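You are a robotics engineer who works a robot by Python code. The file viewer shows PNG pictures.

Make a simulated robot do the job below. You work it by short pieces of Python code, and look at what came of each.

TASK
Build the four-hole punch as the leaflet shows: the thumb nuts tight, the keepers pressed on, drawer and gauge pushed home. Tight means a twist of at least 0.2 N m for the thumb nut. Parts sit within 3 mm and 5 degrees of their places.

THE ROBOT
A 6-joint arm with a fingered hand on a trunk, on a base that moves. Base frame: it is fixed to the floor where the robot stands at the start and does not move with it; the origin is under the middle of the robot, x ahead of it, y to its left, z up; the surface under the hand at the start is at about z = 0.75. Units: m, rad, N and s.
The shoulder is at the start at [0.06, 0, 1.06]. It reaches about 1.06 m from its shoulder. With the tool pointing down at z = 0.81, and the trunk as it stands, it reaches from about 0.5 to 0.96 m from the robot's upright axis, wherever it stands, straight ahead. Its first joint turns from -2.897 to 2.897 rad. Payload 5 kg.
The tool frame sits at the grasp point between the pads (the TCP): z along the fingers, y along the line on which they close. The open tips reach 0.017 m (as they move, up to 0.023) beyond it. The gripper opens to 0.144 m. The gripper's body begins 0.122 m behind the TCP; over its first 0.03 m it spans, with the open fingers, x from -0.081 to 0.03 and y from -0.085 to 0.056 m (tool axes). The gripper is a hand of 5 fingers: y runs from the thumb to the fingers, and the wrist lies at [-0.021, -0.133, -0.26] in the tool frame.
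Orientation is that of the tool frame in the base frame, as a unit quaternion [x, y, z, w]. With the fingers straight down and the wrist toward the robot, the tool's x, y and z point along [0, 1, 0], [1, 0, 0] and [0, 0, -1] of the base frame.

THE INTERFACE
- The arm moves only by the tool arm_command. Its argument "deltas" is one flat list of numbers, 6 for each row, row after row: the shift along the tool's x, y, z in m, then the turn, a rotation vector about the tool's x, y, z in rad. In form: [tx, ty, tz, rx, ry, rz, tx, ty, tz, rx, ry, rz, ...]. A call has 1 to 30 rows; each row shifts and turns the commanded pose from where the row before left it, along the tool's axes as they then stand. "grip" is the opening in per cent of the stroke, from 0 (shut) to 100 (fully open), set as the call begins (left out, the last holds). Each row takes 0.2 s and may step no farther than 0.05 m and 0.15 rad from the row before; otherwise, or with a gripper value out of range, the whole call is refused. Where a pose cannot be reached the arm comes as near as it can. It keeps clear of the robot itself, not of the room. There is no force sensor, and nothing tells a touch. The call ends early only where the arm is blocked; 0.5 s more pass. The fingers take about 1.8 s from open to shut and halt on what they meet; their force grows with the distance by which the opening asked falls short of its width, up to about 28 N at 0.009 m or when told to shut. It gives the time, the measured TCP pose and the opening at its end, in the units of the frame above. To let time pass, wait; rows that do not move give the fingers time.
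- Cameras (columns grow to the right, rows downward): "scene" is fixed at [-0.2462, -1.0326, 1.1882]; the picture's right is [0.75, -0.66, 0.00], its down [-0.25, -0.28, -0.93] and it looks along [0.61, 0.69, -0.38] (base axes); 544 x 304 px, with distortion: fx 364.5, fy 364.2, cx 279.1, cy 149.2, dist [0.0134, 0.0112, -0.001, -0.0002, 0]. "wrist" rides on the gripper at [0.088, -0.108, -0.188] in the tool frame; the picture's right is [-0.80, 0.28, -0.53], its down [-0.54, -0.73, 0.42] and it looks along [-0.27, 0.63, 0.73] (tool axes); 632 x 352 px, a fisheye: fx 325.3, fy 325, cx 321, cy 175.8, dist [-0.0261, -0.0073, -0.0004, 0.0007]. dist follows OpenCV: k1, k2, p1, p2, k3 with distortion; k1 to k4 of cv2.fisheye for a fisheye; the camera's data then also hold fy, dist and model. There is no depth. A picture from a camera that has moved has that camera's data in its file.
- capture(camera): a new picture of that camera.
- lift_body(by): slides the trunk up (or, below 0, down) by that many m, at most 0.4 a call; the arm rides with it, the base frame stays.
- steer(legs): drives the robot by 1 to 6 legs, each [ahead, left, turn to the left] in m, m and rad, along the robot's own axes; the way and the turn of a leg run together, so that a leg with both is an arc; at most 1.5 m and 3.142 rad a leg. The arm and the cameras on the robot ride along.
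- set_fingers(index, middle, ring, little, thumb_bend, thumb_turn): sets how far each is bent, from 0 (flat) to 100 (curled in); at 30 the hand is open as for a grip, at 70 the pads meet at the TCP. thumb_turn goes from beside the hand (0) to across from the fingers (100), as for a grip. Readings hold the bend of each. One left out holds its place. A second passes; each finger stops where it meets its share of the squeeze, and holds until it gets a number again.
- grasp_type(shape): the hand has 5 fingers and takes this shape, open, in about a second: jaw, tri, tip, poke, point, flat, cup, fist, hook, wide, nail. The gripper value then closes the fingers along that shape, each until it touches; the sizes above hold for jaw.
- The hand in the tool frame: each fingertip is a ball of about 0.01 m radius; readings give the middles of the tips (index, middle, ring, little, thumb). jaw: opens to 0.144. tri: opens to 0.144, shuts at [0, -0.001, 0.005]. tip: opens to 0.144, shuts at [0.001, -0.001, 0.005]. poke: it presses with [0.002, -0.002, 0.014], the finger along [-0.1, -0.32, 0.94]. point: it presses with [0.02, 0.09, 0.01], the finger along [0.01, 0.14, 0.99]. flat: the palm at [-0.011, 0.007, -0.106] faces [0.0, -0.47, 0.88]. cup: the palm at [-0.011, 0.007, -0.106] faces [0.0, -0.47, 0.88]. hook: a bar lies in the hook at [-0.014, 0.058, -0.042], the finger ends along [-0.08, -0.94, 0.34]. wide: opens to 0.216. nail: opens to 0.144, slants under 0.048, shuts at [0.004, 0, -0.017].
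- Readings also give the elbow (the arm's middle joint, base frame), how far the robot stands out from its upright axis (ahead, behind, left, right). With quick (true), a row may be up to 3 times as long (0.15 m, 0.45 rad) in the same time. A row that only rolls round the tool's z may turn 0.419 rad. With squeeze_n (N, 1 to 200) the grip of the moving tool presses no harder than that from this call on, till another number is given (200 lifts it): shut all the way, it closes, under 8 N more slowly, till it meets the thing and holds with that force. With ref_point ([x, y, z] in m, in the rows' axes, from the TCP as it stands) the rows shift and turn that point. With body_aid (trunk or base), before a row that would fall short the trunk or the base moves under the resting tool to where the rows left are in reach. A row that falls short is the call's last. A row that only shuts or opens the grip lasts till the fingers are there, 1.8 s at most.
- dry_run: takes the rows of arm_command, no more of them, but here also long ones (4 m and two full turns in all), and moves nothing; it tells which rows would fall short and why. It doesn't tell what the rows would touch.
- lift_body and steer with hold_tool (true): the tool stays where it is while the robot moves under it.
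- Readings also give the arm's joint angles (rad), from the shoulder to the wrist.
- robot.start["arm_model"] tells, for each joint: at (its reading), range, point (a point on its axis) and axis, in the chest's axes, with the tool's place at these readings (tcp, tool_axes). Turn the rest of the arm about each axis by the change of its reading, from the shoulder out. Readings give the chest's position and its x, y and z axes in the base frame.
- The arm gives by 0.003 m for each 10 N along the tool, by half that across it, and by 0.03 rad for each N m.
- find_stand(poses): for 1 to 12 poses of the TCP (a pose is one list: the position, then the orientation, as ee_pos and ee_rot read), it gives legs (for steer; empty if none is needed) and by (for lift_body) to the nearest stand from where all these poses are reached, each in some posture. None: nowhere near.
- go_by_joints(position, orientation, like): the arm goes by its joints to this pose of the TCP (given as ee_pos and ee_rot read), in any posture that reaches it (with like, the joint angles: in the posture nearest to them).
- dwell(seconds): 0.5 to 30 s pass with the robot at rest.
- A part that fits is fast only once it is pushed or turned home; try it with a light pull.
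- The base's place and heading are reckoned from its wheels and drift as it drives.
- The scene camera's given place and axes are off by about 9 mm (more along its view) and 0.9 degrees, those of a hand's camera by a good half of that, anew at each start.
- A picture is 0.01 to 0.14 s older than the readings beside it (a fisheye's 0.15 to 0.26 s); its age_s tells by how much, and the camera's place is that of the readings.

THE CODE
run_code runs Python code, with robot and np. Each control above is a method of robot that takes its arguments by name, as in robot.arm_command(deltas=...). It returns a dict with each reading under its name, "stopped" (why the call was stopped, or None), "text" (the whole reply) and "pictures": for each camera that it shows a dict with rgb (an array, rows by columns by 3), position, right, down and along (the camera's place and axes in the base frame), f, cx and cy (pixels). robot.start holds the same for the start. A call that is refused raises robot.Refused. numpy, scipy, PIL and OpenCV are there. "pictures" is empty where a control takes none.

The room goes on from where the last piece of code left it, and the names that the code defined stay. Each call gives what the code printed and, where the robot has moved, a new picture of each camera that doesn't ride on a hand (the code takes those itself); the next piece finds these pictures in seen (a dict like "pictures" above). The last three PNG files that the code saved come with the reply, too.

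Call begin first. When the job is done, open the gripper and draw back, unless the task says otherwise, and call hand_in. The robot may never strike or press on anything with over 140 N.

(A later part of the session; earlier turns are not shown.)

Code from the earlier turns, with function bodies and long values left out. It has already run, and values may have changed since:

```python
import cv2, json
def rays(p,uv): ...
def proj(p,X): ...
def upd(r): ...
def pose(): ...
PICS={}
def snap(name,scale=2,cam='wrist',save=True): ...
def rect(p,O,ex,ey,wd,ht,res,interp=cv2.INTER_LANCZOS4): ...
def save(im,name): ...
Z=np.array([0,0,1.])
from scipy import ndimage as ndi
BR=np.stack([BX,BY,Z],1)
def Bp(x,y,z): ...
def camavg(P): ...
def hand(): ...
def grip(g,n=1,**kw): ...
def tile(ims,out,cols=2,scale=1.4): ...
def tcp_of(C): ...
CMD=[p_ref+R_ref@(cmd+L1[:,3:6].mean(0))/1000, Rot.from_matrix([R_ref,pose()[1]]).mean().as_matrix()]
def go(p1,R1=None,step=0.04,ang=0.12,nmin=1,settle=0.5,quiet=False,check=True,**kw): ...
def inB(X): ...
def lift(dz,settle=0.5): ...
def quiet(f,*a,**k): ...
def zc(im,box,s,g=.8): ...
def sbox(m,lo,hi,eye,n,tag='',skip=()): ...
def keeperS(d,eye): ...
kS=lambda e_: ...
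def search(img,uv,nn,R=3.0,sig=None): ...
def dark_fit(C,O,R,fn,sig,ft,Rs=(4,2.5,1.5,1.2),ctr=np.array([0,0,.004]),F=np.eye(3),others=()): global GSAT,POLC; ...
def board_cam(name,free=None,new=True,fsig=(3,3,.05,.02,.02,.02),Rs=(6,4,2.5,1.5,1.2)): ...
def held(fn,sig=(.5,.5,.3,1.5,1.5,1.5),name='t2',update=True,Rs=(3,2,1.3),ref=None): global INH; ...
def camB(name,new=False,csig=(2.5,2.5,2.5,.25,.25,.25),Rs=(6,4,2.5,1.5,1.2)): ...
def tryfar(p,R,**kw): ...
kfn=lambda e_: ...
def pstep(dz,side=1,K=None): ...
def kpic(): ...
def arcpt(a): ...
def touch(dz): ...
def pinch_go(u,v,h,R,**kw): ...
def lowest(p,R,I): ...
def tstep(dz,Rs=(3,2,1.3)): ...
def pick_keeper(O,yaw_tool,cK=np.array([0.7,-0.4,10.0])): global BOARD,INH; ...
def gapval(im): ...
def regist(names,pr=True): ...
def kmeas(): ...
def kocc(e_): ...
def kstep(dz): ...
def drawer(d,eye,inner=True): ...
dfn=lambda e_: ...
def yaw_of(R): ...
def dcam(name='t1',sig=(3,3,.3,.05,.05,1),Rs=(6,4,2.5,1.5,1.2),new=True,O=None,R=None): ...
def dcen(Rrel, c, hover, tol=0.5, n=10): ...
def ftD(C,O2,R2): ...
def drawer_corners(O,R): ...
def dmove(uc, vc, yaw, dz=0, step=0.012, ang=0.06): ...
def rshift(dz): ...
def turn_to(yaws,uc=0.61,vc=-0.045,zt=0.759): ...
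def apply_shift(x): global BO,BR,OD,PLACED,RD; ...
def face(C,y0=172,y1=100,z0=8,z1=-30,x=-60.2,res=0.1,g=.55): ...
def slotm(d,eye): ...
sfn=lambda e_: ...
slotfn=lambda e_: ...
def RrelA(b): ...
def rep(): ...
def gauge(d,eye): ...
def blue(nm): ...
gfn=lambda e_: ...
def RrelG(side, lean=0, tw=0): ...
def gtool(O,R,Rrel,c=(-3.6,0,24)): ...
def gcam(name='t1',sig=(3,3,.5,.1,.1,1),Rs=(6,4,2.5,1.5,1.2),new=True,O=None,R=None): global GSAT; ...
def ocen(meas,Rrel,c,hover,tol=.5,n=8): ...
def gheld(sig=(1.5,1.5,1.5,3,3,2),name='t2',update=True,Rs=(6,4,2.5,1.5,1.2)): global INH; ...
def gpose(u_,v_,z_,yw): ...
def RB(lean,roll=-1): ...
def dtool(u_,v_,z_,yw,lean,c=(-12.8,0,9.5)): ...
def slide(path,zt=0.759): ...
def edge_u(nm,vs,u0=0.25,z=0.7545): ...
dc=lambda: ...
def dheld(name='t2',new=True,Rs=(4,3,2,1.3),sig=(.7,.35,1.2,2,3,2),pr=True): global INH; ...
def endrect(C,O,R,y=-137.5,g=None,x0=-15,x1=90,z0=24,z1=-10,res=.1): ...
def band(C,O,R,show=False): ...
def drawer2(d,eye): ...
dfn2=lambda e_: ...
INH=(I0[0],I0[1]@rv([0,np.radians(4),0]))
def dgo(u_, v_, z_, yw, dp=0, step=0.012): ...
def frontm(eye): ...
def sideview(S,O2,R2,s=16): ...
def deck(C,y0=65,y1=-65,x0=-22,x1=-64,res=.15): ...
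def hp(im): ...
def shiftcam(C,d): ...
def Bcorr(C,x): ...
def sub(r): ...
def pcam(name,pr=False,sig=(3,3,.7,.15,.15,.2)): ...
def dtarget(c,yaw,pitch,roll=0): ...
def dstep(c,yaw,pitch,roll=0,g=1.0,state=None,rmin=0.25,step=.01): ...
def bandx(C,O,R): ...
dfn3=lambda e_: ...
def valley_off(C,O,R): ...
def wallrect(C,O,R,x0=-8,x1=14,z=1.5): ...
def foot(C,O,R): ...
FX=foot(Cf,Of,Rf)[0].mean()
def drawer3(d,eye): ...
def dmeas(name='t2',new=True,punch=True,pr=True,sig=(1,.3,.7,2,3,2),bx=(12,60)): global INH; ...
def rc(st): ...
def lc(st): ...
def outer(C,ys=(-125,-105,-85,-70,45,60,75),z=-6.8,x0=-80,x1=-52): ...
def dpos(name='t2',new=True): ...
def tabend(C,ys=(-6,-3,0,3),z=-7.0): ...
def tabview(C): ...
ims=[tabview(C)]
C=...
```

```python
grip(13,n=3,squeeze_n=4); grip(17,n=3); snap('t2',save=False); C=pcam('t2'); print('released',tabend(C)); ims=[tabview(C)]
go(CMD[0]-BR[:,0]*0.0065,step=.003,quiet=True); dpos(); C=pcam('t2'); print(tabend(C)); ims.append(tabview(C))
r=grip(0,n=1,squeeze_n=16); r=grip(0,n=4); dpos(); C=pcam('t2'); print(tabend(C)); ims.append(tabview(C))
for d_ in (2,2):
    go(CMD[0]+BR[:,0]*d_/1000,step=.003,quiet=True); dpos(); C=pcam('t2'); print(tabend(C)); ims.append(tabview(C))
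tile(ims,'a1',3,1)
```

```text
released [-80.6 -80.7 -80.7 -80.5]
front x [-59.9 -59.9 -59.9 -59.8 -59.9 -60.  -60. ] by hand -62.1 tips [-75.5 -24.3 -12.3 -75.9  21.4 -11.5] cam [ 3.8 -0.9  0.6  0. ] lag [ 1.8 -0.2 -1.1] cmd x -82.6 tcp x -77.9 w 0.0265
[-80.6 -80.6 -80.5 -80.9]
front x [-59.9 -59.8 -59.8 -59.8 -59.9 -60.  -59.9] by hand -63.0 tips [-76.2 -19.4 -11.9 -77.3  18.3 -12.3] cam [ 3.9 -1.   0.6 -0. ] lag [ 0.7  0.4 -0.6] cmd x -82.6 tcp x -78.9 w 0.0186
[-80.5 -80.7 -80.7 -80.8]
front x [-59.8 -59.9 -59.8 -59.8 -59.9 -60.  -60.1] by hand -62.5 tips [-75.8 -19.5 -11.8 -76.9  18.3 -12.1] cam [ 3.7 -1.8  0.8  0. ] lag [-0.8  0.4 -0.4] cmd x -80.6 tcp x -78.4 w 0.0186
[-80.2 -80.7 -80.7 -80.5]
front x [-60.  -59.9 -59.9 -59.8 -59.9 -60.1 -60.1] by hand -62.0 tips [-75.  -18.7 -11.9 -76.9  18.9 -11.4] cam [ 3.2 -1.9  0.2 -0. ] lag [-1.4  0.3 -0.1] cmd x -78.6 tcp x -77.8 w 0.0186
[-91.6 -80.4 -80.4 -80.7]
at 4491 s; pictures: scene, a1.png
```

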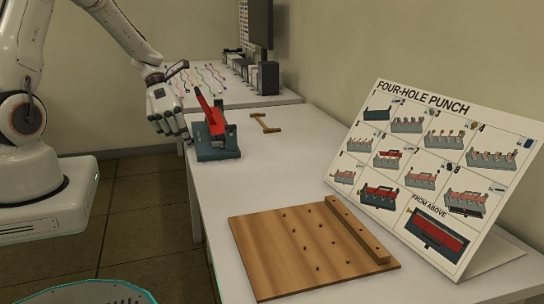

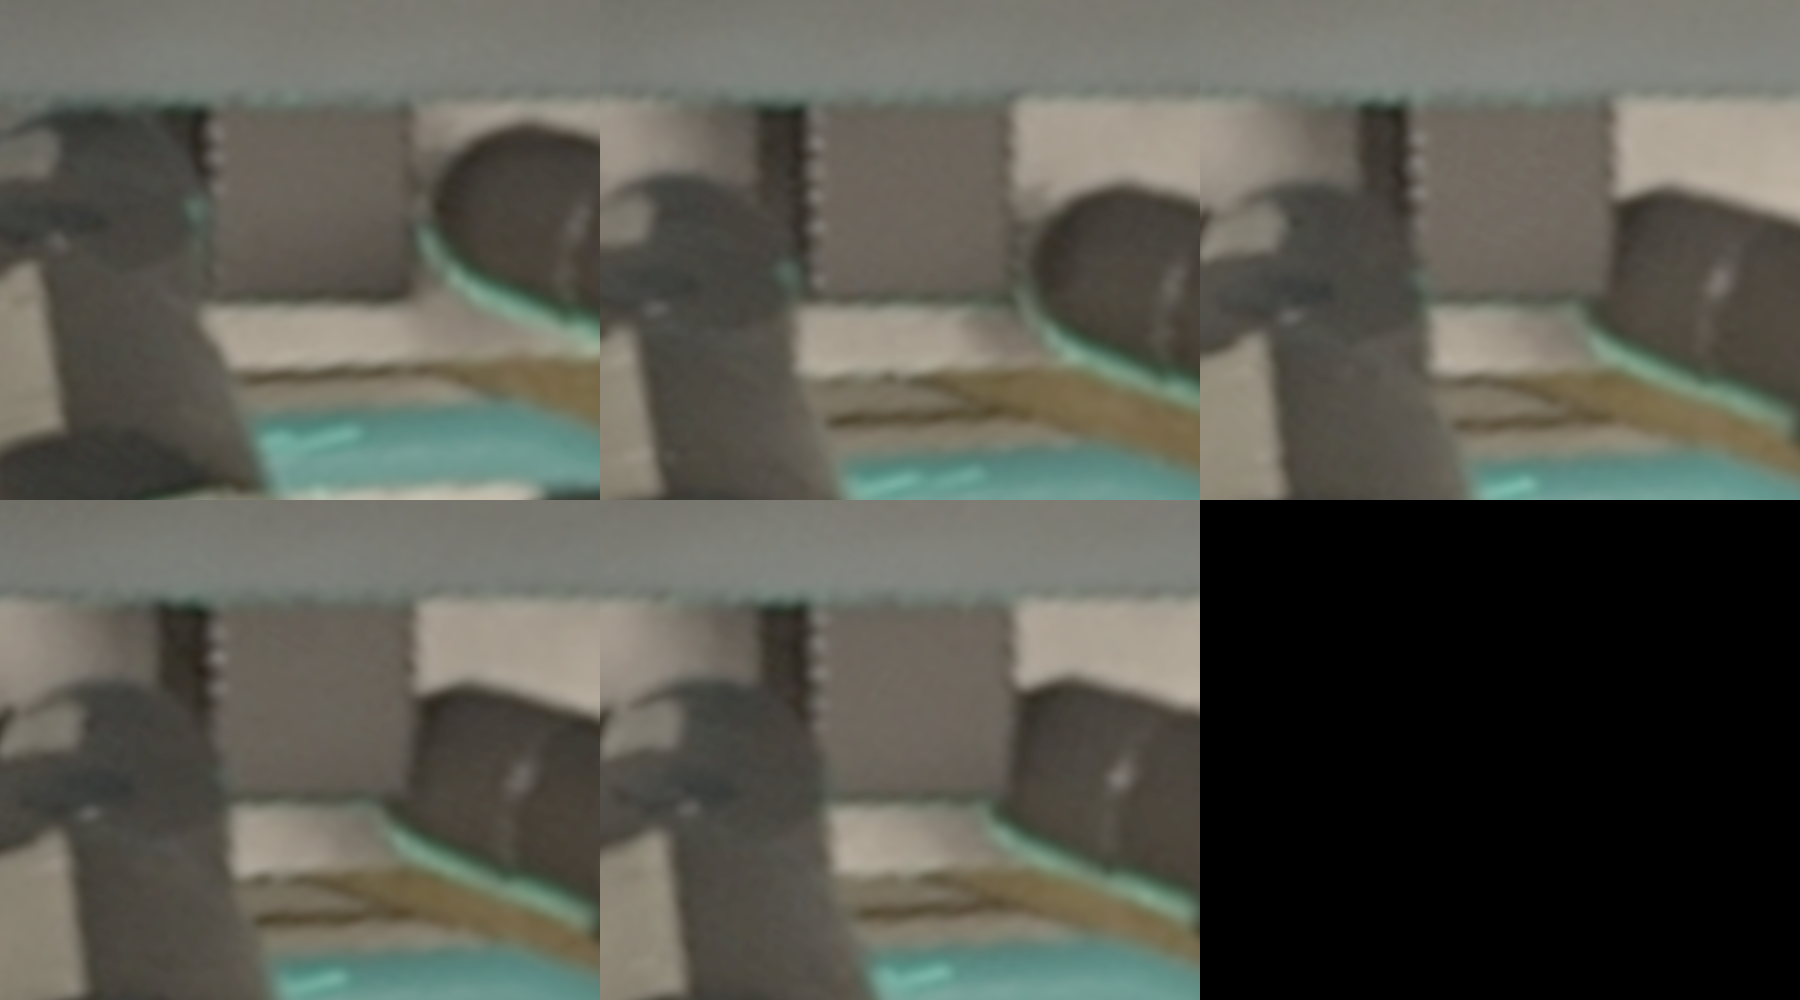

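```python
def trep():
    snap('t2',save=False); C=pcam('t2'); p,R=tcp_of(C); ft=np.array(PICS['t2']['rd']['fingertips'])[[0,4]]; tips=np.array([inB(p+R@a) for a in ft])
    print('tab',tabend(C,(-3,-1,1,3)).round(1),'tips',tips.round(1).ravel(),'cmd x %.1f tcp x %.1f diff %.1f'%(inB(CMD[0])[0],inB(p)[0],inB(p)[0]-inB(CMD[0])[0]),'dz %.1f'%(inB(p)[2]-inB(CMD[0])[2]),'cam',pcam.x[[0,1,2,5]].round(1),'w',PICS['t2']['rd']['gripper_width']); return C
lift(0.0015); trep()
go(CMD[0]+BR[:,0]*0.001,step=.003,quiet=True); trep()
for d_ in (-2.5,-2,-1.2,-1.2):
    go(CMD[0]+BR[:,0]*d_/1000,step=.002,quiet=True); C=trep()
```

```text
tab [-80.5 -80.9 -80.6 -80.9] tips [-76.1 -20.2 -10.5 -76.8  19.  -10.5] cmd x -78.6 tcp x -77.8 diff 0.9 dz -0.3 cam [ 3.4 -1.7  0.8 -0. ] w 0.0186
tab [-80.5 -80.7 -80.6 -80.8] tips [-74.8 -18.3 -10.6 -76.6  18.7 -10.8] cmd x -77.6 tcp x -77.5 diff 0.1 dz -0.5 cam [ 3.6 -1.6  0.7 -0.1] w 0.019
tab [-80.8 -80.9 -80.8 -80.9] tips [-75.4 -19.2 -10.1 -76.6  18.3  -9.4] cmd x -80.1 tcp x -78.4 diff 1.7 dz 0.4 cam [ 3.9 -1.5  0.6 -0. ] w 0.019
tab [-81.1 -81.  -81.2 -81. ] tips [-76.2 -19.2 -10.1 -76.8  19.   -9.3] cmd x -82.1 tcp x -79.3 diff 2.8 dz 0.4 cam [ 3.4 -1.8 -0.   0. ] w 0.0194
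tab [-82.1 -82.  -82.3 -82.1] tips [-77.5 -19.7 -10.6 -78.1  18.6  -9.9] cmd x -83.3 tcp x -80.6 diff 2.7 dz -0.1 cam [ 2.2 -1.8  1.1 -0. ] w 0.0194
tab [-83.  -82.8 -83.  -82.8] tips [-78.8 -19.6  -9.8 -78.7  18.5  -9.8] cmd x -84.5 tcp x -81.1 diff 3.4 dz -0.1 cam [ 2.2 -1.8  1.1  0. ] w 0.019
at 4497 s; pictures: scene
```

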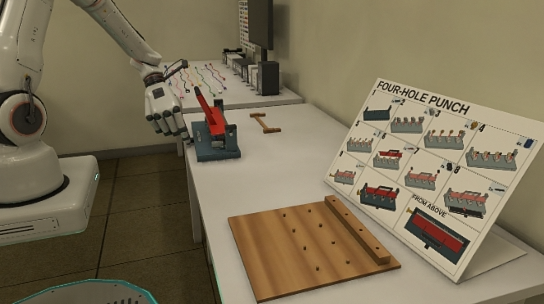

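```python
r=grip(0,n=5,squeeze_n=26); trep()
for d_ in (3,2,2,1.5,1.5):
    go(CMD[0]+BR[:,0]*d_/1000,step=.002,quiet=True); C=trep()
save(tabview(C),'a1')
```

```text
tab [-83.3 -83.1 -83.1 -83.2] tips [-79.1 -18.9 -10.3 -78.9  17.  -10.3] cmd x -84.5 tcp x -81.7 diff 2.8 dz 0.2 cam [ 3.7 -2.4  0.6  0. ] w 0.018
tab [-80.8 -80.8 -81.  -80.7] tips [-76.4 -18.7 -10.3 -76.3  17.2 -10.2] cmd x -81.5 tcp x -79.1 diff 2.5 dz 0.2 cam [ 3.  -1.8  0.3 -0. ] w 0.0179
tab [-80.5 -80.8 -80.8 -80.9] tips [-75.8 -18.5 -10.2 -76.9  18.2 -10.1] cmd x -79.5 tcp x -78.4 diff 1.1 dz 0.2 cam [ 3.3 -1.8  0.6 -0. ] w 0.0179
tab [-80.6 -80.6 -80.6 -80.6] tips [-75.6 -18.5 -10.5 -76.6  18.2 -10.4] cmd x -77.5 tcp x -78.2 diff -0.7 dz -0.1 cam [ 3.  -1.4  0.5 -0. ] w 0.0179
go err [-4.   0.9  1.1] [ 0.08  0.09 -0.07]
tab [-80.6 -80.8 -80.7 -80.8] tips [-74.8 -18.3 -10.3 -76.1  18.2 -10.1] cmd x -76.0 tcp x -77.7 diff -1.7 dz 0.2 cam [ 2.8 -0.6 -0.1  0.1] w 0.0179
go err [-5.   1.5  1.4] [-0.05  0.12  0.02]
tab [-80.8 -80.8 -80.6 -80.8] tips [-75.4 -19.4  -9.8 -76.6  18.5  -9.8] cmd x -74.5 tcp x -77.3 diff -2.8 dz 0.9 cam [ 2.7 -0.6 -0.4  0. ] w 0.0172
at 4504 s; pictures: scene, a1.png
```

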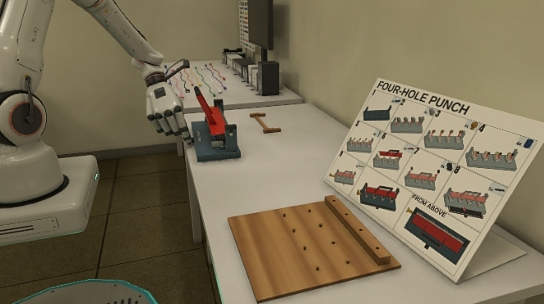

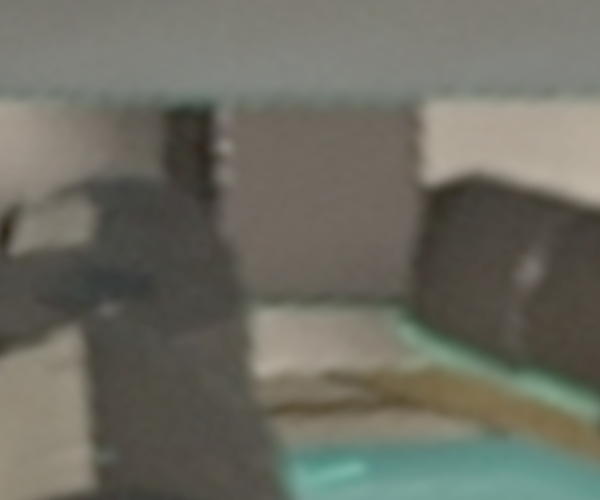

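```python
for d_ in (-3,-3,-1.5,-1.2):
    go(CMD[0]+BR[:,0]*d_/1000,step=.002,quiet=True); C=trep()
```

```text
tab [-80.8 -80.6 -80.8 -80.7] tips [-76.  -19.3 -10.1 -75.9  18.8  -9.1] cmd x -77.5 tcp x -78.0 diff -0.5 dz 0.6 cam [ 3.  -1.4  0.3 -0. ] w 0.0169
tab [-90.2 -80.8 -80.7 -80.9] tips [-76.7 -19.  -10.1 -75.9  18.8  -8.9] cmd x -80.5 tcp x -78.6 diff 1.9 dz 0.5 cam [ 2.4 -2.7  0.3 -0. ] w 0.0169
tab [-80.9 -80.8 -81.  -80.8] tips [-76.  -18.6  -9.4 -76.7  18.6  -9.2] cmd x -82.0 tcp x -79.4 diff 2.6 dz 0.2 cam [ 3.2 -1.2  0.7 -0. ] w 0.0169
tab [-91.5 -81.4 -81.1 -81.4] tips [-76.7 -18.8  -9.1 -77.4  18.5  -8.8] cmd x -83.2 tcp x -80.1 diff 3.2 dz 0.6 cam [ 3.2 -1.8  0.1 -0. ] w 0.0174
at 4508 s; pictures: scene
```

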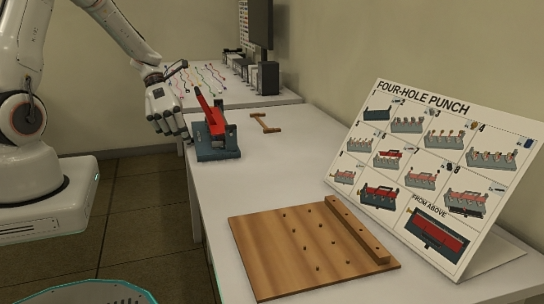

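```python
for d_ in (-1.2,-1.2):
    go(CMD[0]+BR[:,0]*d_/1000,step=.002,quiet=True); C=trep()
print(list(PICS.keys()))
```

```text
tab [-82.1 -82.  -82.1 -81.9] tips [-77.2 -18.7  -9.1 -77.8  18.5  -8.8] cmd x -84.4 tcp x -80.5 diff 3.9 dz 0.6 cam [ 3.2 -1.9  0.  -0. ] w 0.0171
tab [-84.2 -84.  -84.4 -84.2] tips [-79.1 -19.2  -9.2 -79.8  18.   -9. ] cmd x -85.6 tcp x -82.5 diff 3.1 dz 0.5 cam [ 3.4 -1.3  0.1 -0. ] w 0.0171
['a1', 'a2', 'a3', 'L0', 'L1', 'L2', 'b100', 'b150', 'b3', 'b4', 'p1', 'p3', 'p8', 'p4', 'p7', 'p5', 'p6', 'c0', 'c1', 'c2', 'c3', 'c4', 'c5', 'c6', 'c7', 'c8', 'c9', 'c10', 'c11', 'c12', 'c13', 'c14', 'c15', 'c16', 'c17', 'c18', 'c19', 'c20', 'c21', 'd3', 'd2', 'd1', 'tmp', 'hand_tri30', 'hand_tri17', 'hand_tip30', 'hand_tip17', 'hs18', 'hs108', 't0', 't1', 't2', 'hs_a', 'hs_b', 't3', 't4', 't5', 't6', 't7', 'y-90', 'y-60', 'y-30', 'y0', 'y30', 'y60', 'n0', 'nw0', 'n-45', 'nw-45', 'n-90', 'nw-90', 'tq1', 'tq2', 'tq', 'ph', 'n20', 'n2w0', 'n2-45', 'n2w-45', 'n30', 'n3w0', 'n3-45', 'n3w-45', 'hv0', 'hv1', 'hv2', 'hv3', 'hv4', 'hv5', 's30', 's3w0', 's3-30', 's3w-30', 's3-45', 's3w-45', 'sa', 'sb', 's3-90', 's3w-90', 'pw', 'pw2', 'lv0', 'lv1', 'lv2', 'lv3', 'lv4', 'lv5', 'lw3', 'ls', 'lx0', 'lx1', 'lx2', 'lx0r', 'lx1r', 'lx2r', 'sc', 'lp0', 'k0', 'kv0', 'kv1', 'kv2', 'kv3', 'kl0', 'kL0', 'f0', 'f1', 'f2', 'fv0', 'fv1', 'fv2', 'fv3', 'fv0d', 'fv1d', 'fv2d', 'fv3d', 'f2d', 't1d', 'gs0', 'gs1', 'gs2', 'gs3', 'gs4', 'gs5', 'gs6', 'ka0', 'ka1', 'ka2', 'kL1', 'sk0', 'sk1', 'g0', 'g1', 'g2', 'gv0', 'gv1', 'gv2', 'gs8', 'h0', 'h1', 'sk2', 'kL2', 'rg0', 'rg1', 'rg3', 'rg2', 'kb0', 'kb1', 'kr0', 'sk3', 'kR2', 'dv0', 'dv1', 'dv2', 'dv3', 'dv4', 'n24', 'n16', 's', 'f3', 'f4', 'g3', 'g4', 'g0b', 'g1b', 'g2b', 'g3b', 'g4b', 't1b', 't2b']
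at 4510 s; pictures: scene
```

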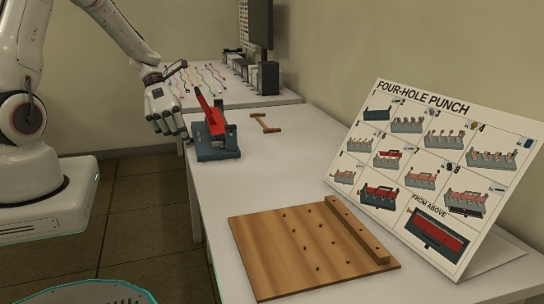

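```python
go(CMD[0]+BR[:,0]*0.006-Z*0.001,step=.002,quiet=True); C=trep()
tile([PICS[n]['rgb'] for n in ('L0','L1','L2','ls') if PICS[n]['rgb'].shape[0]==352],'a1',2,1.5)
```

```text
go err [-1.6  3.1  2.3] [-0.18  0.15  0.11]
tab [-80.6 -80.8 -80.8 -80.9] tips [-75.3 -18.5  -9.3 -75.8  18.7  -9. ] cmd x -79.6 tcp x -78.6 diff 1.0 dz 1.5 cam [ 4.1 -2.  -0.3  0. ] w 0.0171
at 4511 s; pictures: scene, a1.png
```

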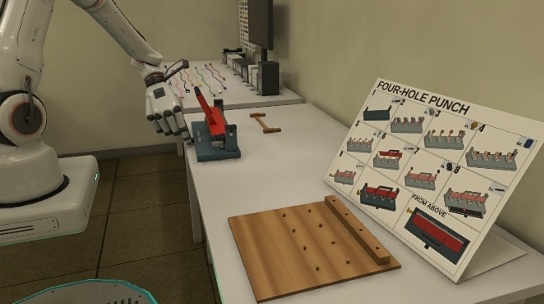

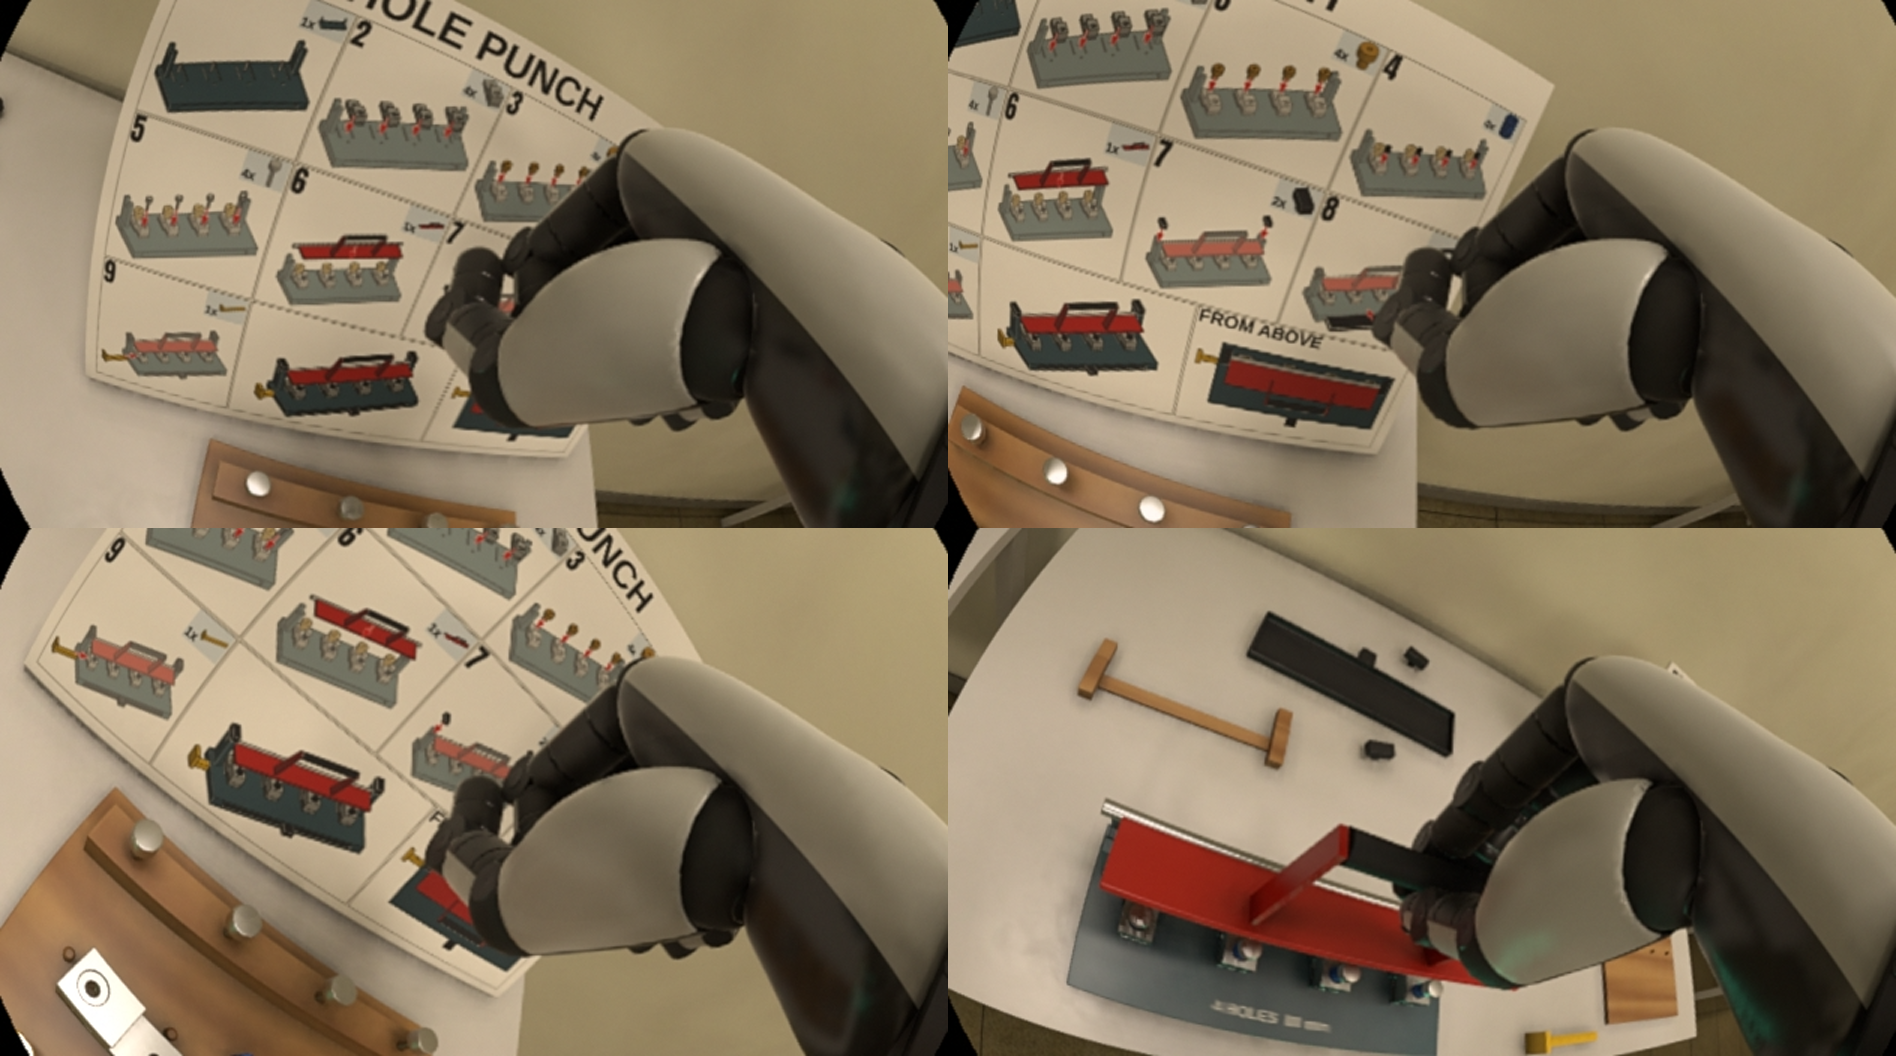

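```python
go(CMD[0]-BR[:,0]*0.001+Z*0.001,step=.002,quiet=True); grip(0,n=2,squeeze_n=8); grip(14,n=3,squeeze_n=4); grip(20,n=3); C=trep()
go(CMD[0]-BR[:,0]*0.012+Z*0.006,step=.004,quiet=True); C=trep(); a=tabview(C)
go(CMD[0]-BR[:,0]*0.05+Z*0.02,step=.02,quiet=True); snap('a2'); C=pcam('a2',True); print(tabend(C,(-6,-3,0,3,6)).round(1))
tile([a,tabview(C)],'a1',2,1)
```

```text
tab [-80.8 -80.9 -80.8 -81. ] tips [-76.  -27.2  -7.5 -76.9  23.8  -8.6] cmd x -80.6 tcp x -78.3 diff 2.4 dz 2.3 cam [ 3.  -0.6 -0.   0.1] w 0.0325
tab [-80.8 -80.8 -80.7 -80.9] tips [-88.3 -28.1  -2.2 -89.3  22.9  -3.4] cmd x -92.6 tcp x -90.6 diff 2.0 dz 1.6 cam [ 3.4 -2.1  0.5  0. ] w 0.0325
pcam [ 2.97 -1.67  0.4  -0.04 -0.01 -0.01] n 3 12 rms 0.34
[-82.3 -82.3 -82.7 -82.8 -82.3]
at 4519 s; pictures: scene, a2.png, a1.png
```

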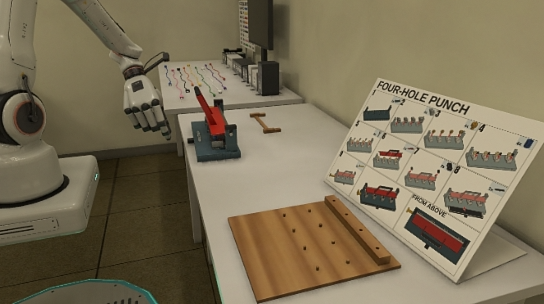

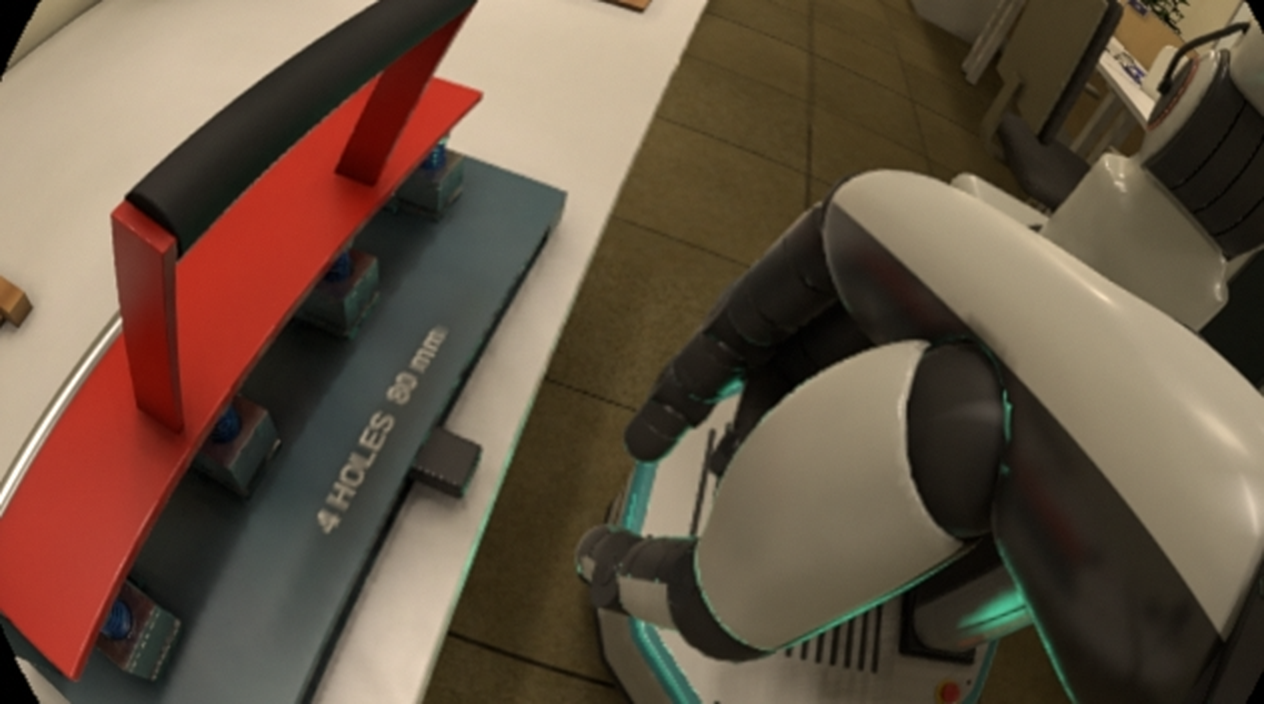

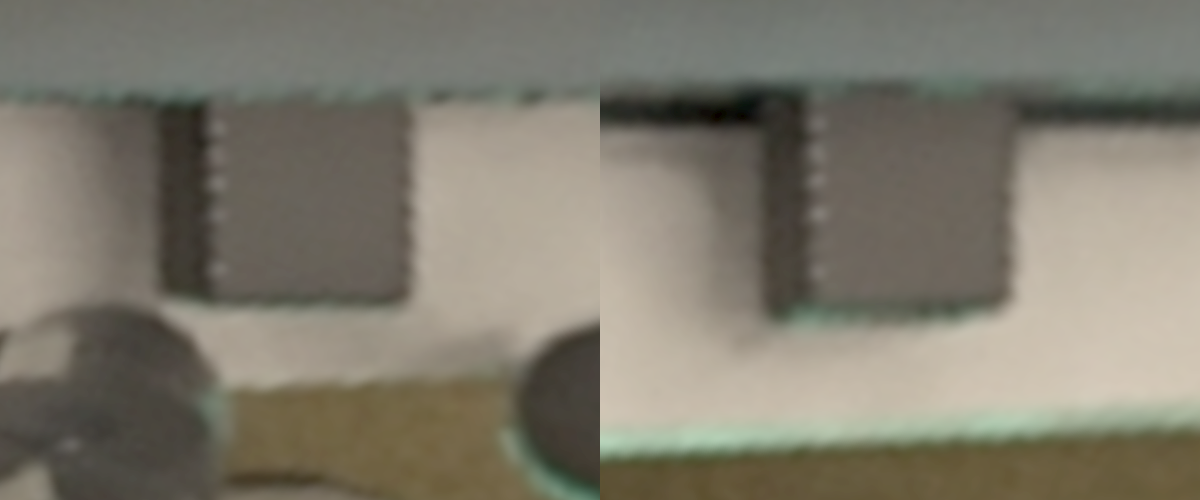

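```python
save(zc(PICS['L1']['rgb'],(155,215,310,300),11,.8),'a1')
```

```text
at 4519 s; pictures: a1.png
```

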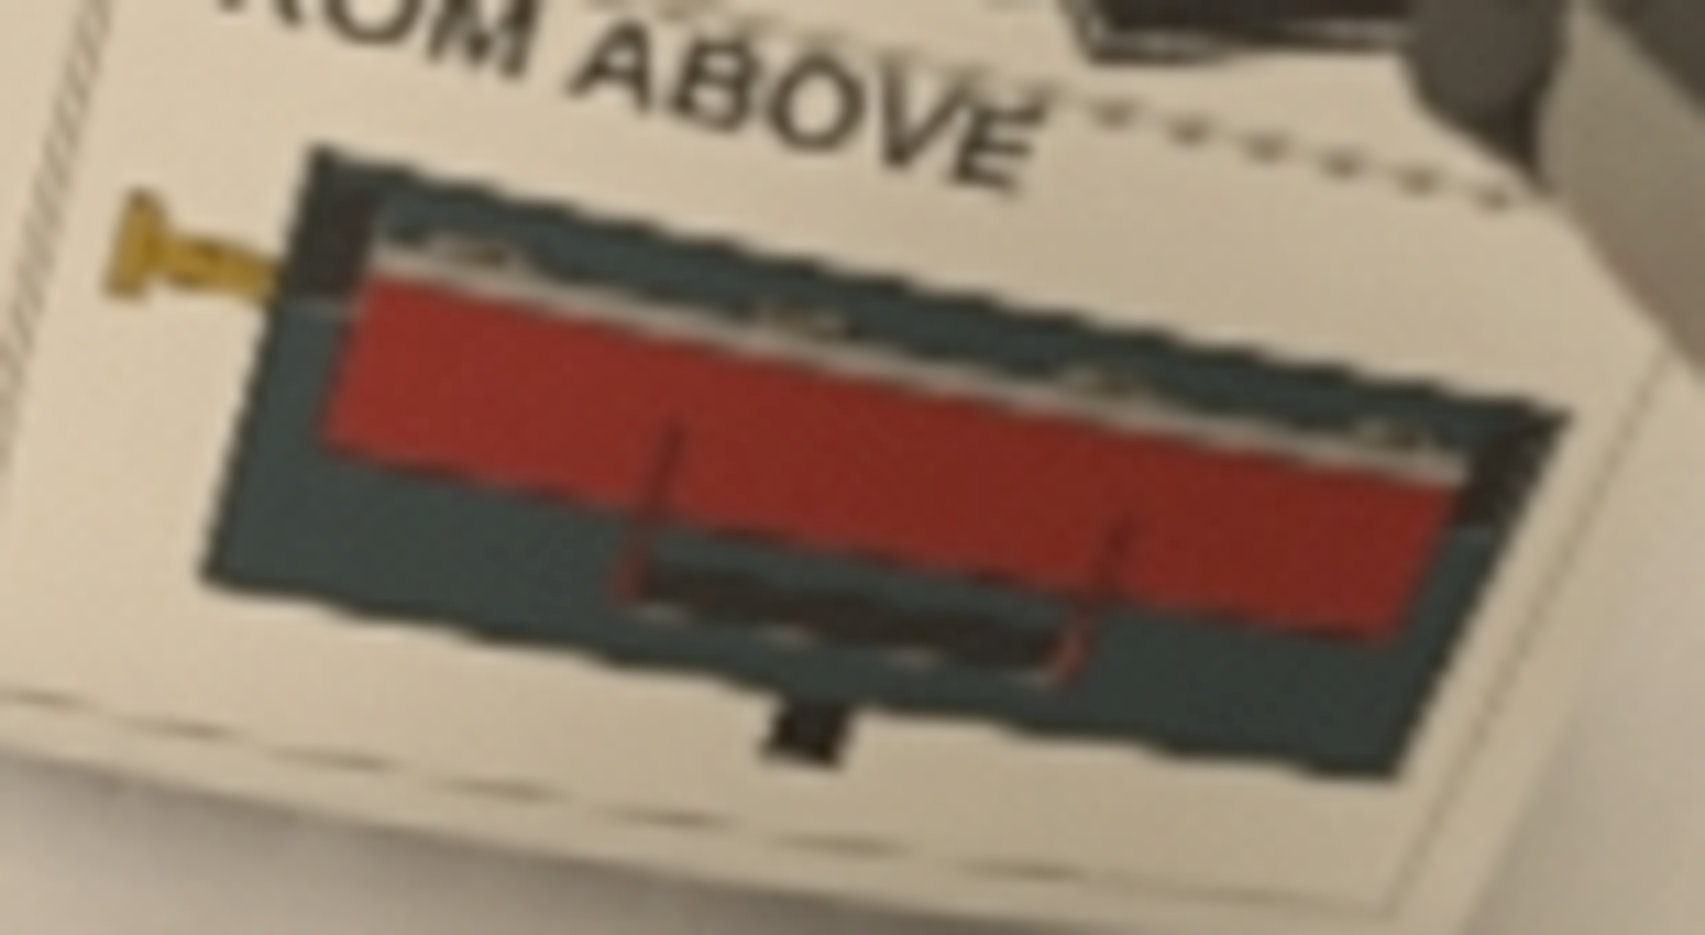

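```python
def leaf_rect(C,corners,res=.25):
    Cc=dict(C); Cc['position']=np.zeros(3); Cc['right'],Cc['down'],Cc['along']=np.eye(3)
    d=rays(Cc,np.array(corners,float)); n_=d[:,:2]/d[:,2:]
    Hm=cv2.getPerspectiveTransform(np.float32([[70,165.5],[70,-165.5],[-60.2,-165.5],[-60.2,165.5]]),n_.astype(np.float32))
    xs=np.arange(85,-100,-res); ys=np.arange(225,-180,-res); Y,X=np.meshgrid(ys,xs); q=np.c_[X.ravel(),Y.ravel(),np.ones(X.size)]@Hm.T; q/=q[:,2:]
    uv=proj(Cc,q).reshape(*X.shape,2).astype(np.float32); return cv2.remap(C['rgb'],uv[...,0],uv[...,1],cv2.INTER_CUBIC),xs,ys
def leaf_meas(im,xs,ys):
    g=im.astype(np.float32).mean(2); b=im[...,2].astype(np.float32)
    def ex(y0,y1,x0,x1,sg):
        pr=g[:,(ys<y0)&(ys>y1)].mean(1); d=ndi.gaussian_filter1d(pr,4,order=1)*sg; m=(xs<x0)&(xs>x1); return xs[m][d[m].argmax()]
    def ey(x0,x1,y0,y1,sg,I=g):
        pr=I[(xs<x0)&(xs>x1)].mean(0); d=ndi.gaussian_filter1d(pr,4,order=1)*sg; m=(ys<y0)&(ys>y1); return ys[m][d[m].argmax()]
    print('front edge',ex(70,20,-50,-70,1),ex(-20,-70,-50,-70,1),'rear',ex(70,-70,80,60,-1),'tab end',ex(6,-6,-70,-95,1),'tab sides',ey(-66,-76,20,0,-1),ey(-66,-76,0,-20,1))
    print('left edge',ey(10,-50,175,155,-1),'right',ey(10,-50,-155,-175,1),'plate outer',ey(42,24,220,195,-1,b),'plate inner',ey(45,42,210,185,1,b),ey(24,21,210,185,1,b))
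cs=[(155+x/11-.5,215+y/11-.5) for x,y in ((312,145),(1578,408),(1398,782),(198,582))]
im,xs_,ys_=leaf_rect(camavg(PICS['L1']),cs); leaf_meas(im,xs_,ys_); save(im,'a1')
```

```text
front edge -61.25 -61.5 rear 69.75 tab end -83.25 tab sides 11.5 -10.0
left edge 166.0 right -164.5 plate outer 204.75 plate inner 194.5 194.75
at 4519 s; pictures: a1.png
```

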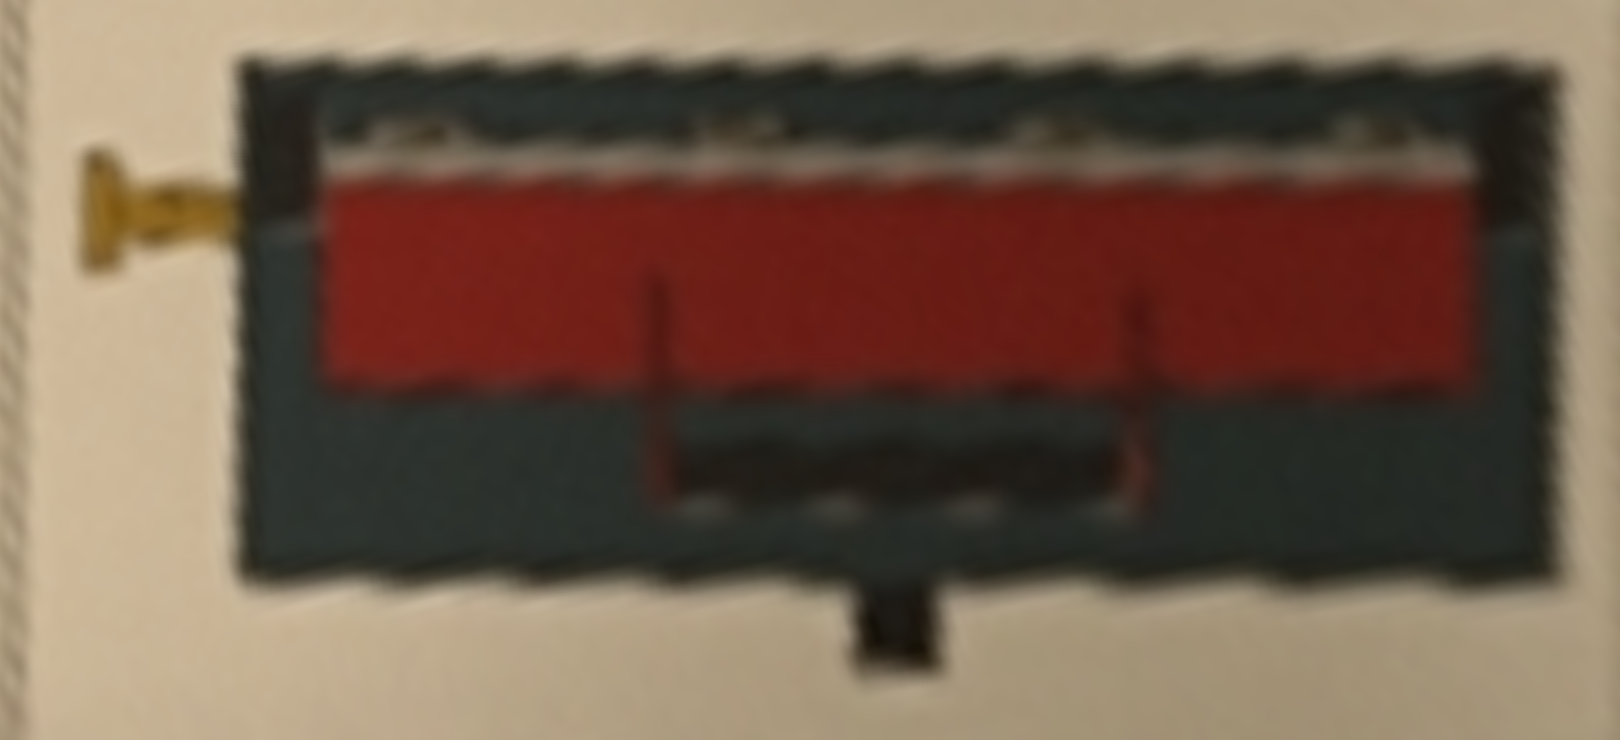

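```python
def tips_to(tx,ty,tz,n=3,tol=.7):
    for k in range(n):
        snap('t2',save=False); C=pcam('t2'); p,R=tcp_of(C); ft=np.array(PICS['t2']['rd']['fingertips'])[[0,4]].mean(0); d=np.array([tx,ty,tz])-inB(p+R@ft)
        if np.abs(d).max()<tol: break
        go(CMD[0]+BR@d/1000,step=.01,quiet=True)
    return d
tips_to(-85,-1,0,1); print(tips_to(-73.5,-0.8,-9.5)); trep()
grip(14,n=3,squeeze_n=1.5); r=grip(0,n=1,squeeze_n=1.5); r=grip(0,n=8); C=trep()
for d_ in (-1.5,-1.5,-1.5):
    go(CMD[0]+BR[:,0]*d_/1000,step=.002,quiet=True); C=trep()
```

```text
[-0.153  0.104 -0.618]
tab [-80.5 -80.9 -80.8 -81. ] tips [-72.9 -26.4  -8.3 -73.8  24.6  -9.4] cmd x -78.1 tcp x -75.2 diff 2.9 dz 0.2 cam [ 3.  -1.4  0.1  0.1] w 0.0325
tab [-80.7 -80.9 -80.8 -81. ] tips [-73.4 -21.   -8.7 -74.2  20.7  -8.7] cmd x -78.1 tcp x -75.3 diff 2.8 dz 0.4 cam [ 3.  -1.3  0.   0.1] w 0.0209
tab [-82.4 -82.5 -82.4 -82.8] tips [-74.6 -20.3  -8.7 -75.6  20.4  -8.4] cmd x -79.6 tcp x -77.2 diff 2.4 dz 0.5 cam [ 3.2 -0.8  0.4  0. ] w 0.0217
tab [-83.2 -83.4 -83.4 -83.5] tips [-75.3 -20.4  -9.  -76.3  20.4  -8.8] cmd x -81.1 tcp x -77.9 diff 3.2 dz 0.2 cam [ 2.8 -1.5  0.7  0. ] w 0.0219
tab [-84.4 -84.6 -84.5 -84.8] tips [-76.2 -20.1  -7.6 -77.2  20.6  -7.4] cmd x -82.6 tcp x -78.8 diff 3.8 dz 1.6 cam [ 2.9 -1.1  0.4  0. ] w 0.0219
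at 4531 s; pictures: scene
```

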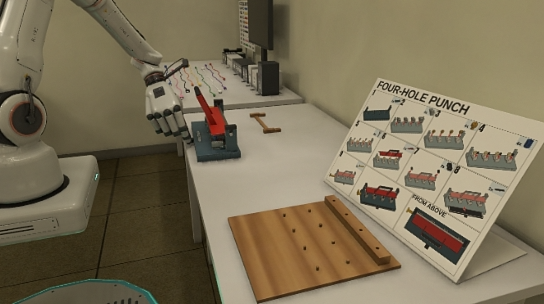

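```python
grip(20,n=4,squeeze_n=4); go(CMD[0]-BR[:,0]*0.028,step=.01,quiet=True)
r=grip(0,n=1,squeeze_n=200); r=grip(0,n=3); hand()
print(tips_to(-99,-8,-11.3)); C=trep(); ims=[tabview(C)]
for d_ in (5,3,2,2,2,2):
    go(CMD[0]+BR[:,0]*d_/1000,step=.002,quiet=True); C=trep(); ims.append(tabview(C))
tile([ims[i] for i in (0,2,4,6)],'a1',2,1)
```

```text
tip 0.0002 [70.0, 100.0, 100.0, 100.0, 70.0, 100.0] [[2.6, 6.3, 5.7], [-12.2, -4.4, -83.0], [-36.0, -7.2, -91.7], [-51.7, -7.1, -100.1], [-0.1, -6.5, 4.4]]
[ 1.235 -0.287  0.3  ]
tab [-84.7 -84.5 -84.5 -84.7] tips [ -97.7  -14.8  -12.2 -100.4   -2.   -11.9] cmd x -104.3 tcp x -101.9 diff 2.5 dz 1.3 cam [ 2.7 -1.3  0.3 -0. ] w 0.0002
tab [-84.6 -84.5 -84.7 -84.6] tips [-92.8 -16.1 -11.9 -95.5  -3.2 -11.7] cmd x -99.3 tcp x -97.0 diff 2.4 dz 1.6 cam [ 3.3 -1.   0.   0. ] w 0.0002
tab [-83.  -87.4 -87.2 -87.9] tips [-90.  -16.3 -11.5 -93.6  -5.7 -12.1] cmd x -96.3 tcp x -94.1 diff 2.2 dz 1.1 cam [ 1.7 -0.9  0.1 -0. ] w 0.0002
tab [-81.1 -85.  -84.8 -85.6] tips [-87.6 -16.2 -11.1 -91.2  -5.5 -11.8] cmd x -94.3 tcp x -91.8 diff 2.6 dz 1.5 cam [ 3.3 -2.   0.7  0. ] w 0.0002
tab [-85.  -82.8 -82.6 -80.5] tips [-86.5 -16.9 -11.6 -89.4  -4.2 -11.1] cmd x -92.3 tcp x -89.9 diff 2.4 dz 2.2 cam [ 2.2 -1.9  0.1 -0. ] w 0.0002
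go err [-0.5 -3.2  2.3] [-0.2  -0.08 -0.1 ]
tab [-87.4 -85.6 -80.4 -80.7] tips [-81.7 -17.  -10.  -92.1 -10.9  -9.8] cmd x -90.3 tcp x -87.3 diff 3.0 dz 2.3 cam [ 3.  -1.1 -0.2  0.1] w 0.0002
go err [-3.6 -1.3  1.8] [-0.2  -0.08 -0.1 ]
tab [-87.  -86.1 -80.5 -80.4] tips [-81.4 -17.4 -10.9 -91.8 -11.3 -10.6] cmd x -88.3 tcp x -87.0 diff 1.3 dz 1.5 cam [ 3.4 -0.8 -0.2 -0. ] w 0.0002
at 4549 s; pictures: scene, a1.png
```

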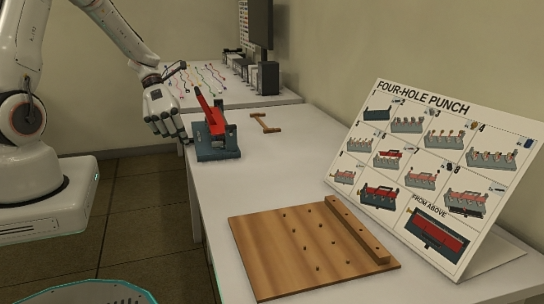

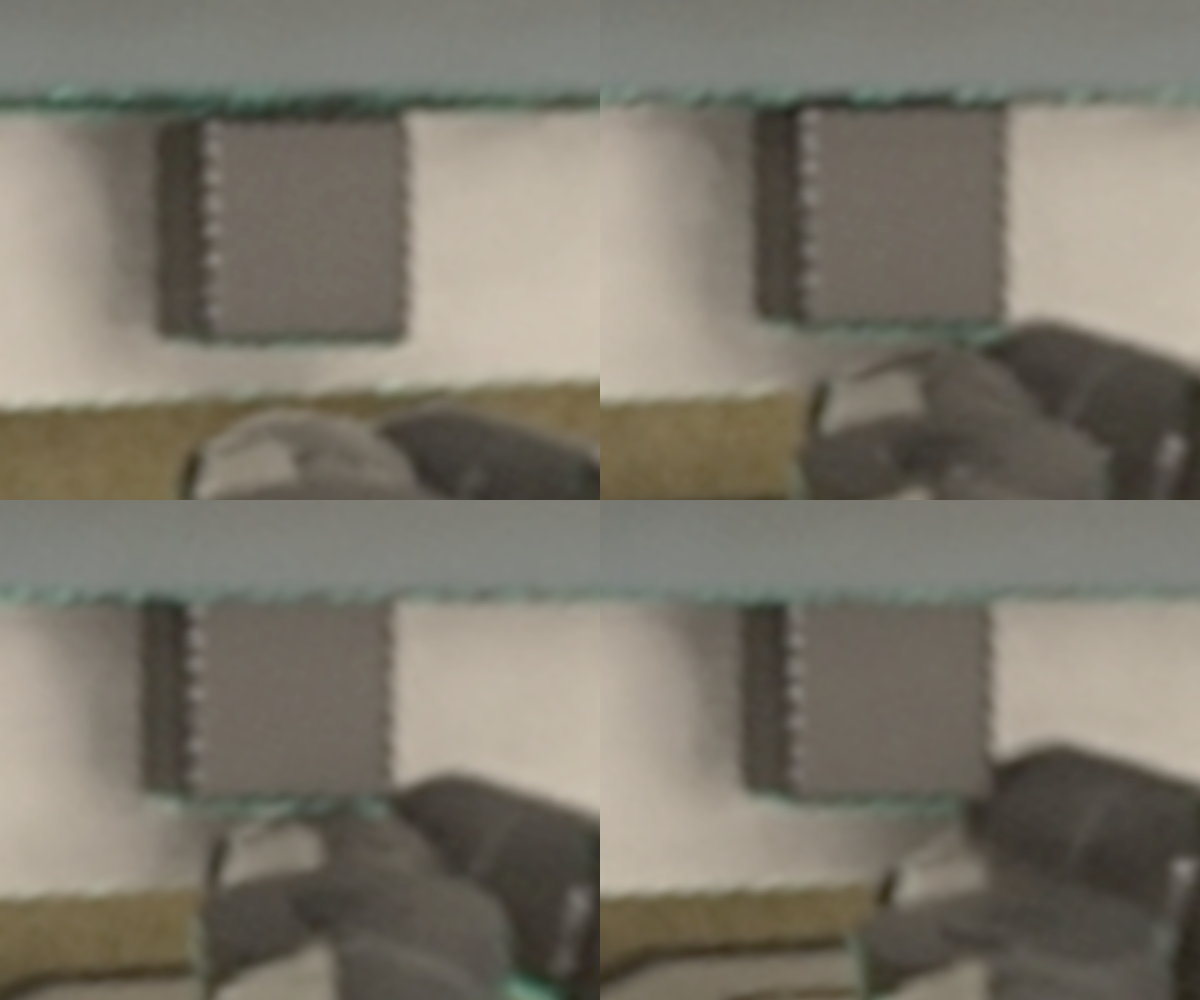

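```python
go(CMD[0]-BR[:,0]*0.004,step=.001,quiet=True); go(CMD[0]-BR[:,0]*0.010+Z*0.002,step=.004,quiet=True); grip(20,n=4,squeeze_n=4); C=trep(); a=tabview(C)
def tabsides(C,z=-7.0):
    ys=np.arange(20,-20,-.1); img=C['rgb'].astype(np.float32).mean(2); pr=0
    for x in (-63,-64,-65,-66):
        uv=proj(C,np.array([Bp(x,y,z) for y in ys])).astype(np.float32); pr=pr+cv2.remap(img,uv[None,:,0],uv[None,:,1],cv2.INTER_CUBIC)[0]/4
    d=ndi.gaussian_filter1d(pr,3,order=1); return ys[:150][d[:150].argmin()].round(1),ys[250:][d[250:].argmax()].round(1)
print(tabsides(C), 'before', tabsides(pcam('a2')))
save(a,'a1')
```

```text
tab [-80.7 -80.6 -80.6 -80.7] tips [-97.5 -34.5  -9.5 -97.7  15.2  -9.1] cmd x -102.3 tcp x -99.9 diff 2.4 dz 1.9 cam [ 3.5 -1.2  0.6  0. ] w 0.0271
(np.float64(16.0), np.float64(-9.4)) before (np.float64(13.8), np.float64(-11.6))
at 4557 s; pictures: scene, a1.png
```

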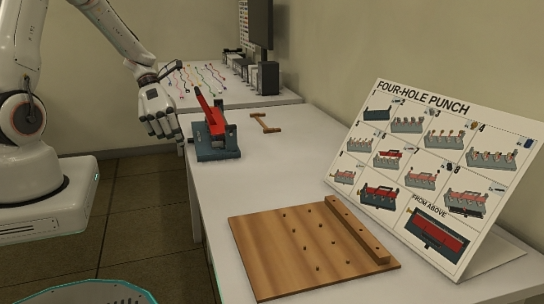

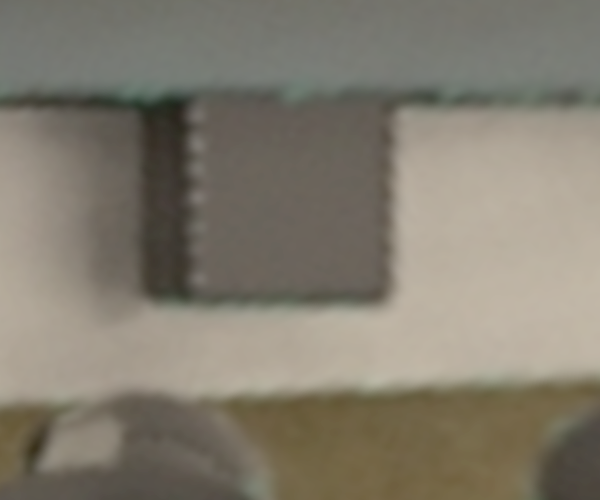

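```python
tips_to(-95,0.3,-10,2); print(tips_to(-75.5,0.3,-10.3)); grip(15,n=3,squeeze_n=26); r=grip(0,n=1,squeeze_n=26); r=grip(0,n=4); C=trep(); print(tabsides(C))
s_=tabsides(C); dy=-10.5-s_[1]
if abs(dy)>.5: go(CMD[0]+BR[:,1]*dy/1000+BR[:,0]*0.001,step=.002,quiet=True); C=trep(); print(tabsides(C))
for d_ in (3,2,1.5):
    quiet(go,CMD[0]+BR[:,0]*d_/1000,step=.002,quiet=True); C=trep(); print(tabsides(C))
upd(robot.dwell(seconds=1.5))
```

```text
[-0.107 -0.374 -0.331]
tab [-81.  -80.8 -81.  -80.8] tips [-75.6 -17.6  -9.9 -75.3  19.5 -10.2] cmd x -79.3 tcp x -77.6 diff 1.7 dz 1.5 cam [ 3.7 -1.8  0.2 -0. ] w 0.0193
(np.float64(15.4), np.float64(-10.5))
tab [-80.4 -80.7 -80.4 -80.6] tips [-74.8 -17.8  -9.7 -76.3  19.4 -10.2] cmd x -76.3 tcp x -76.7 diff -0.4 dz 1.7 cam [ 2.7 -2.   0.2 -0. ] w 0.0193
(np.float64(15.1), np.float64(-10.8))
tab [-80.7 -80.5 -80.7 -80.4] tips [-74.2 -17.6  -9.4 -76.3  18.4  -9.1] cmd x -74.3 tcp x -76.1 diff -1.7 dz 2.0 cam [ 4.2 -1.9  0.4 -0. ] w 0.0192
(np.float64(15.1), np.float64(-10.9))
tab [-80.6 -80.4 -80.6 -80.4] tips [-74.  -17.9  -9.4 -76.   18.6  -8.2] cmd x -72.8 tcp x -75.9 diff -3.1 dz 2.1 cam [ 4.3 -2.   0.4  0. ] w 0.0193
(np.float64(14.9), np.float64(-11.0))
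at 4568 s; pictures: scene
```

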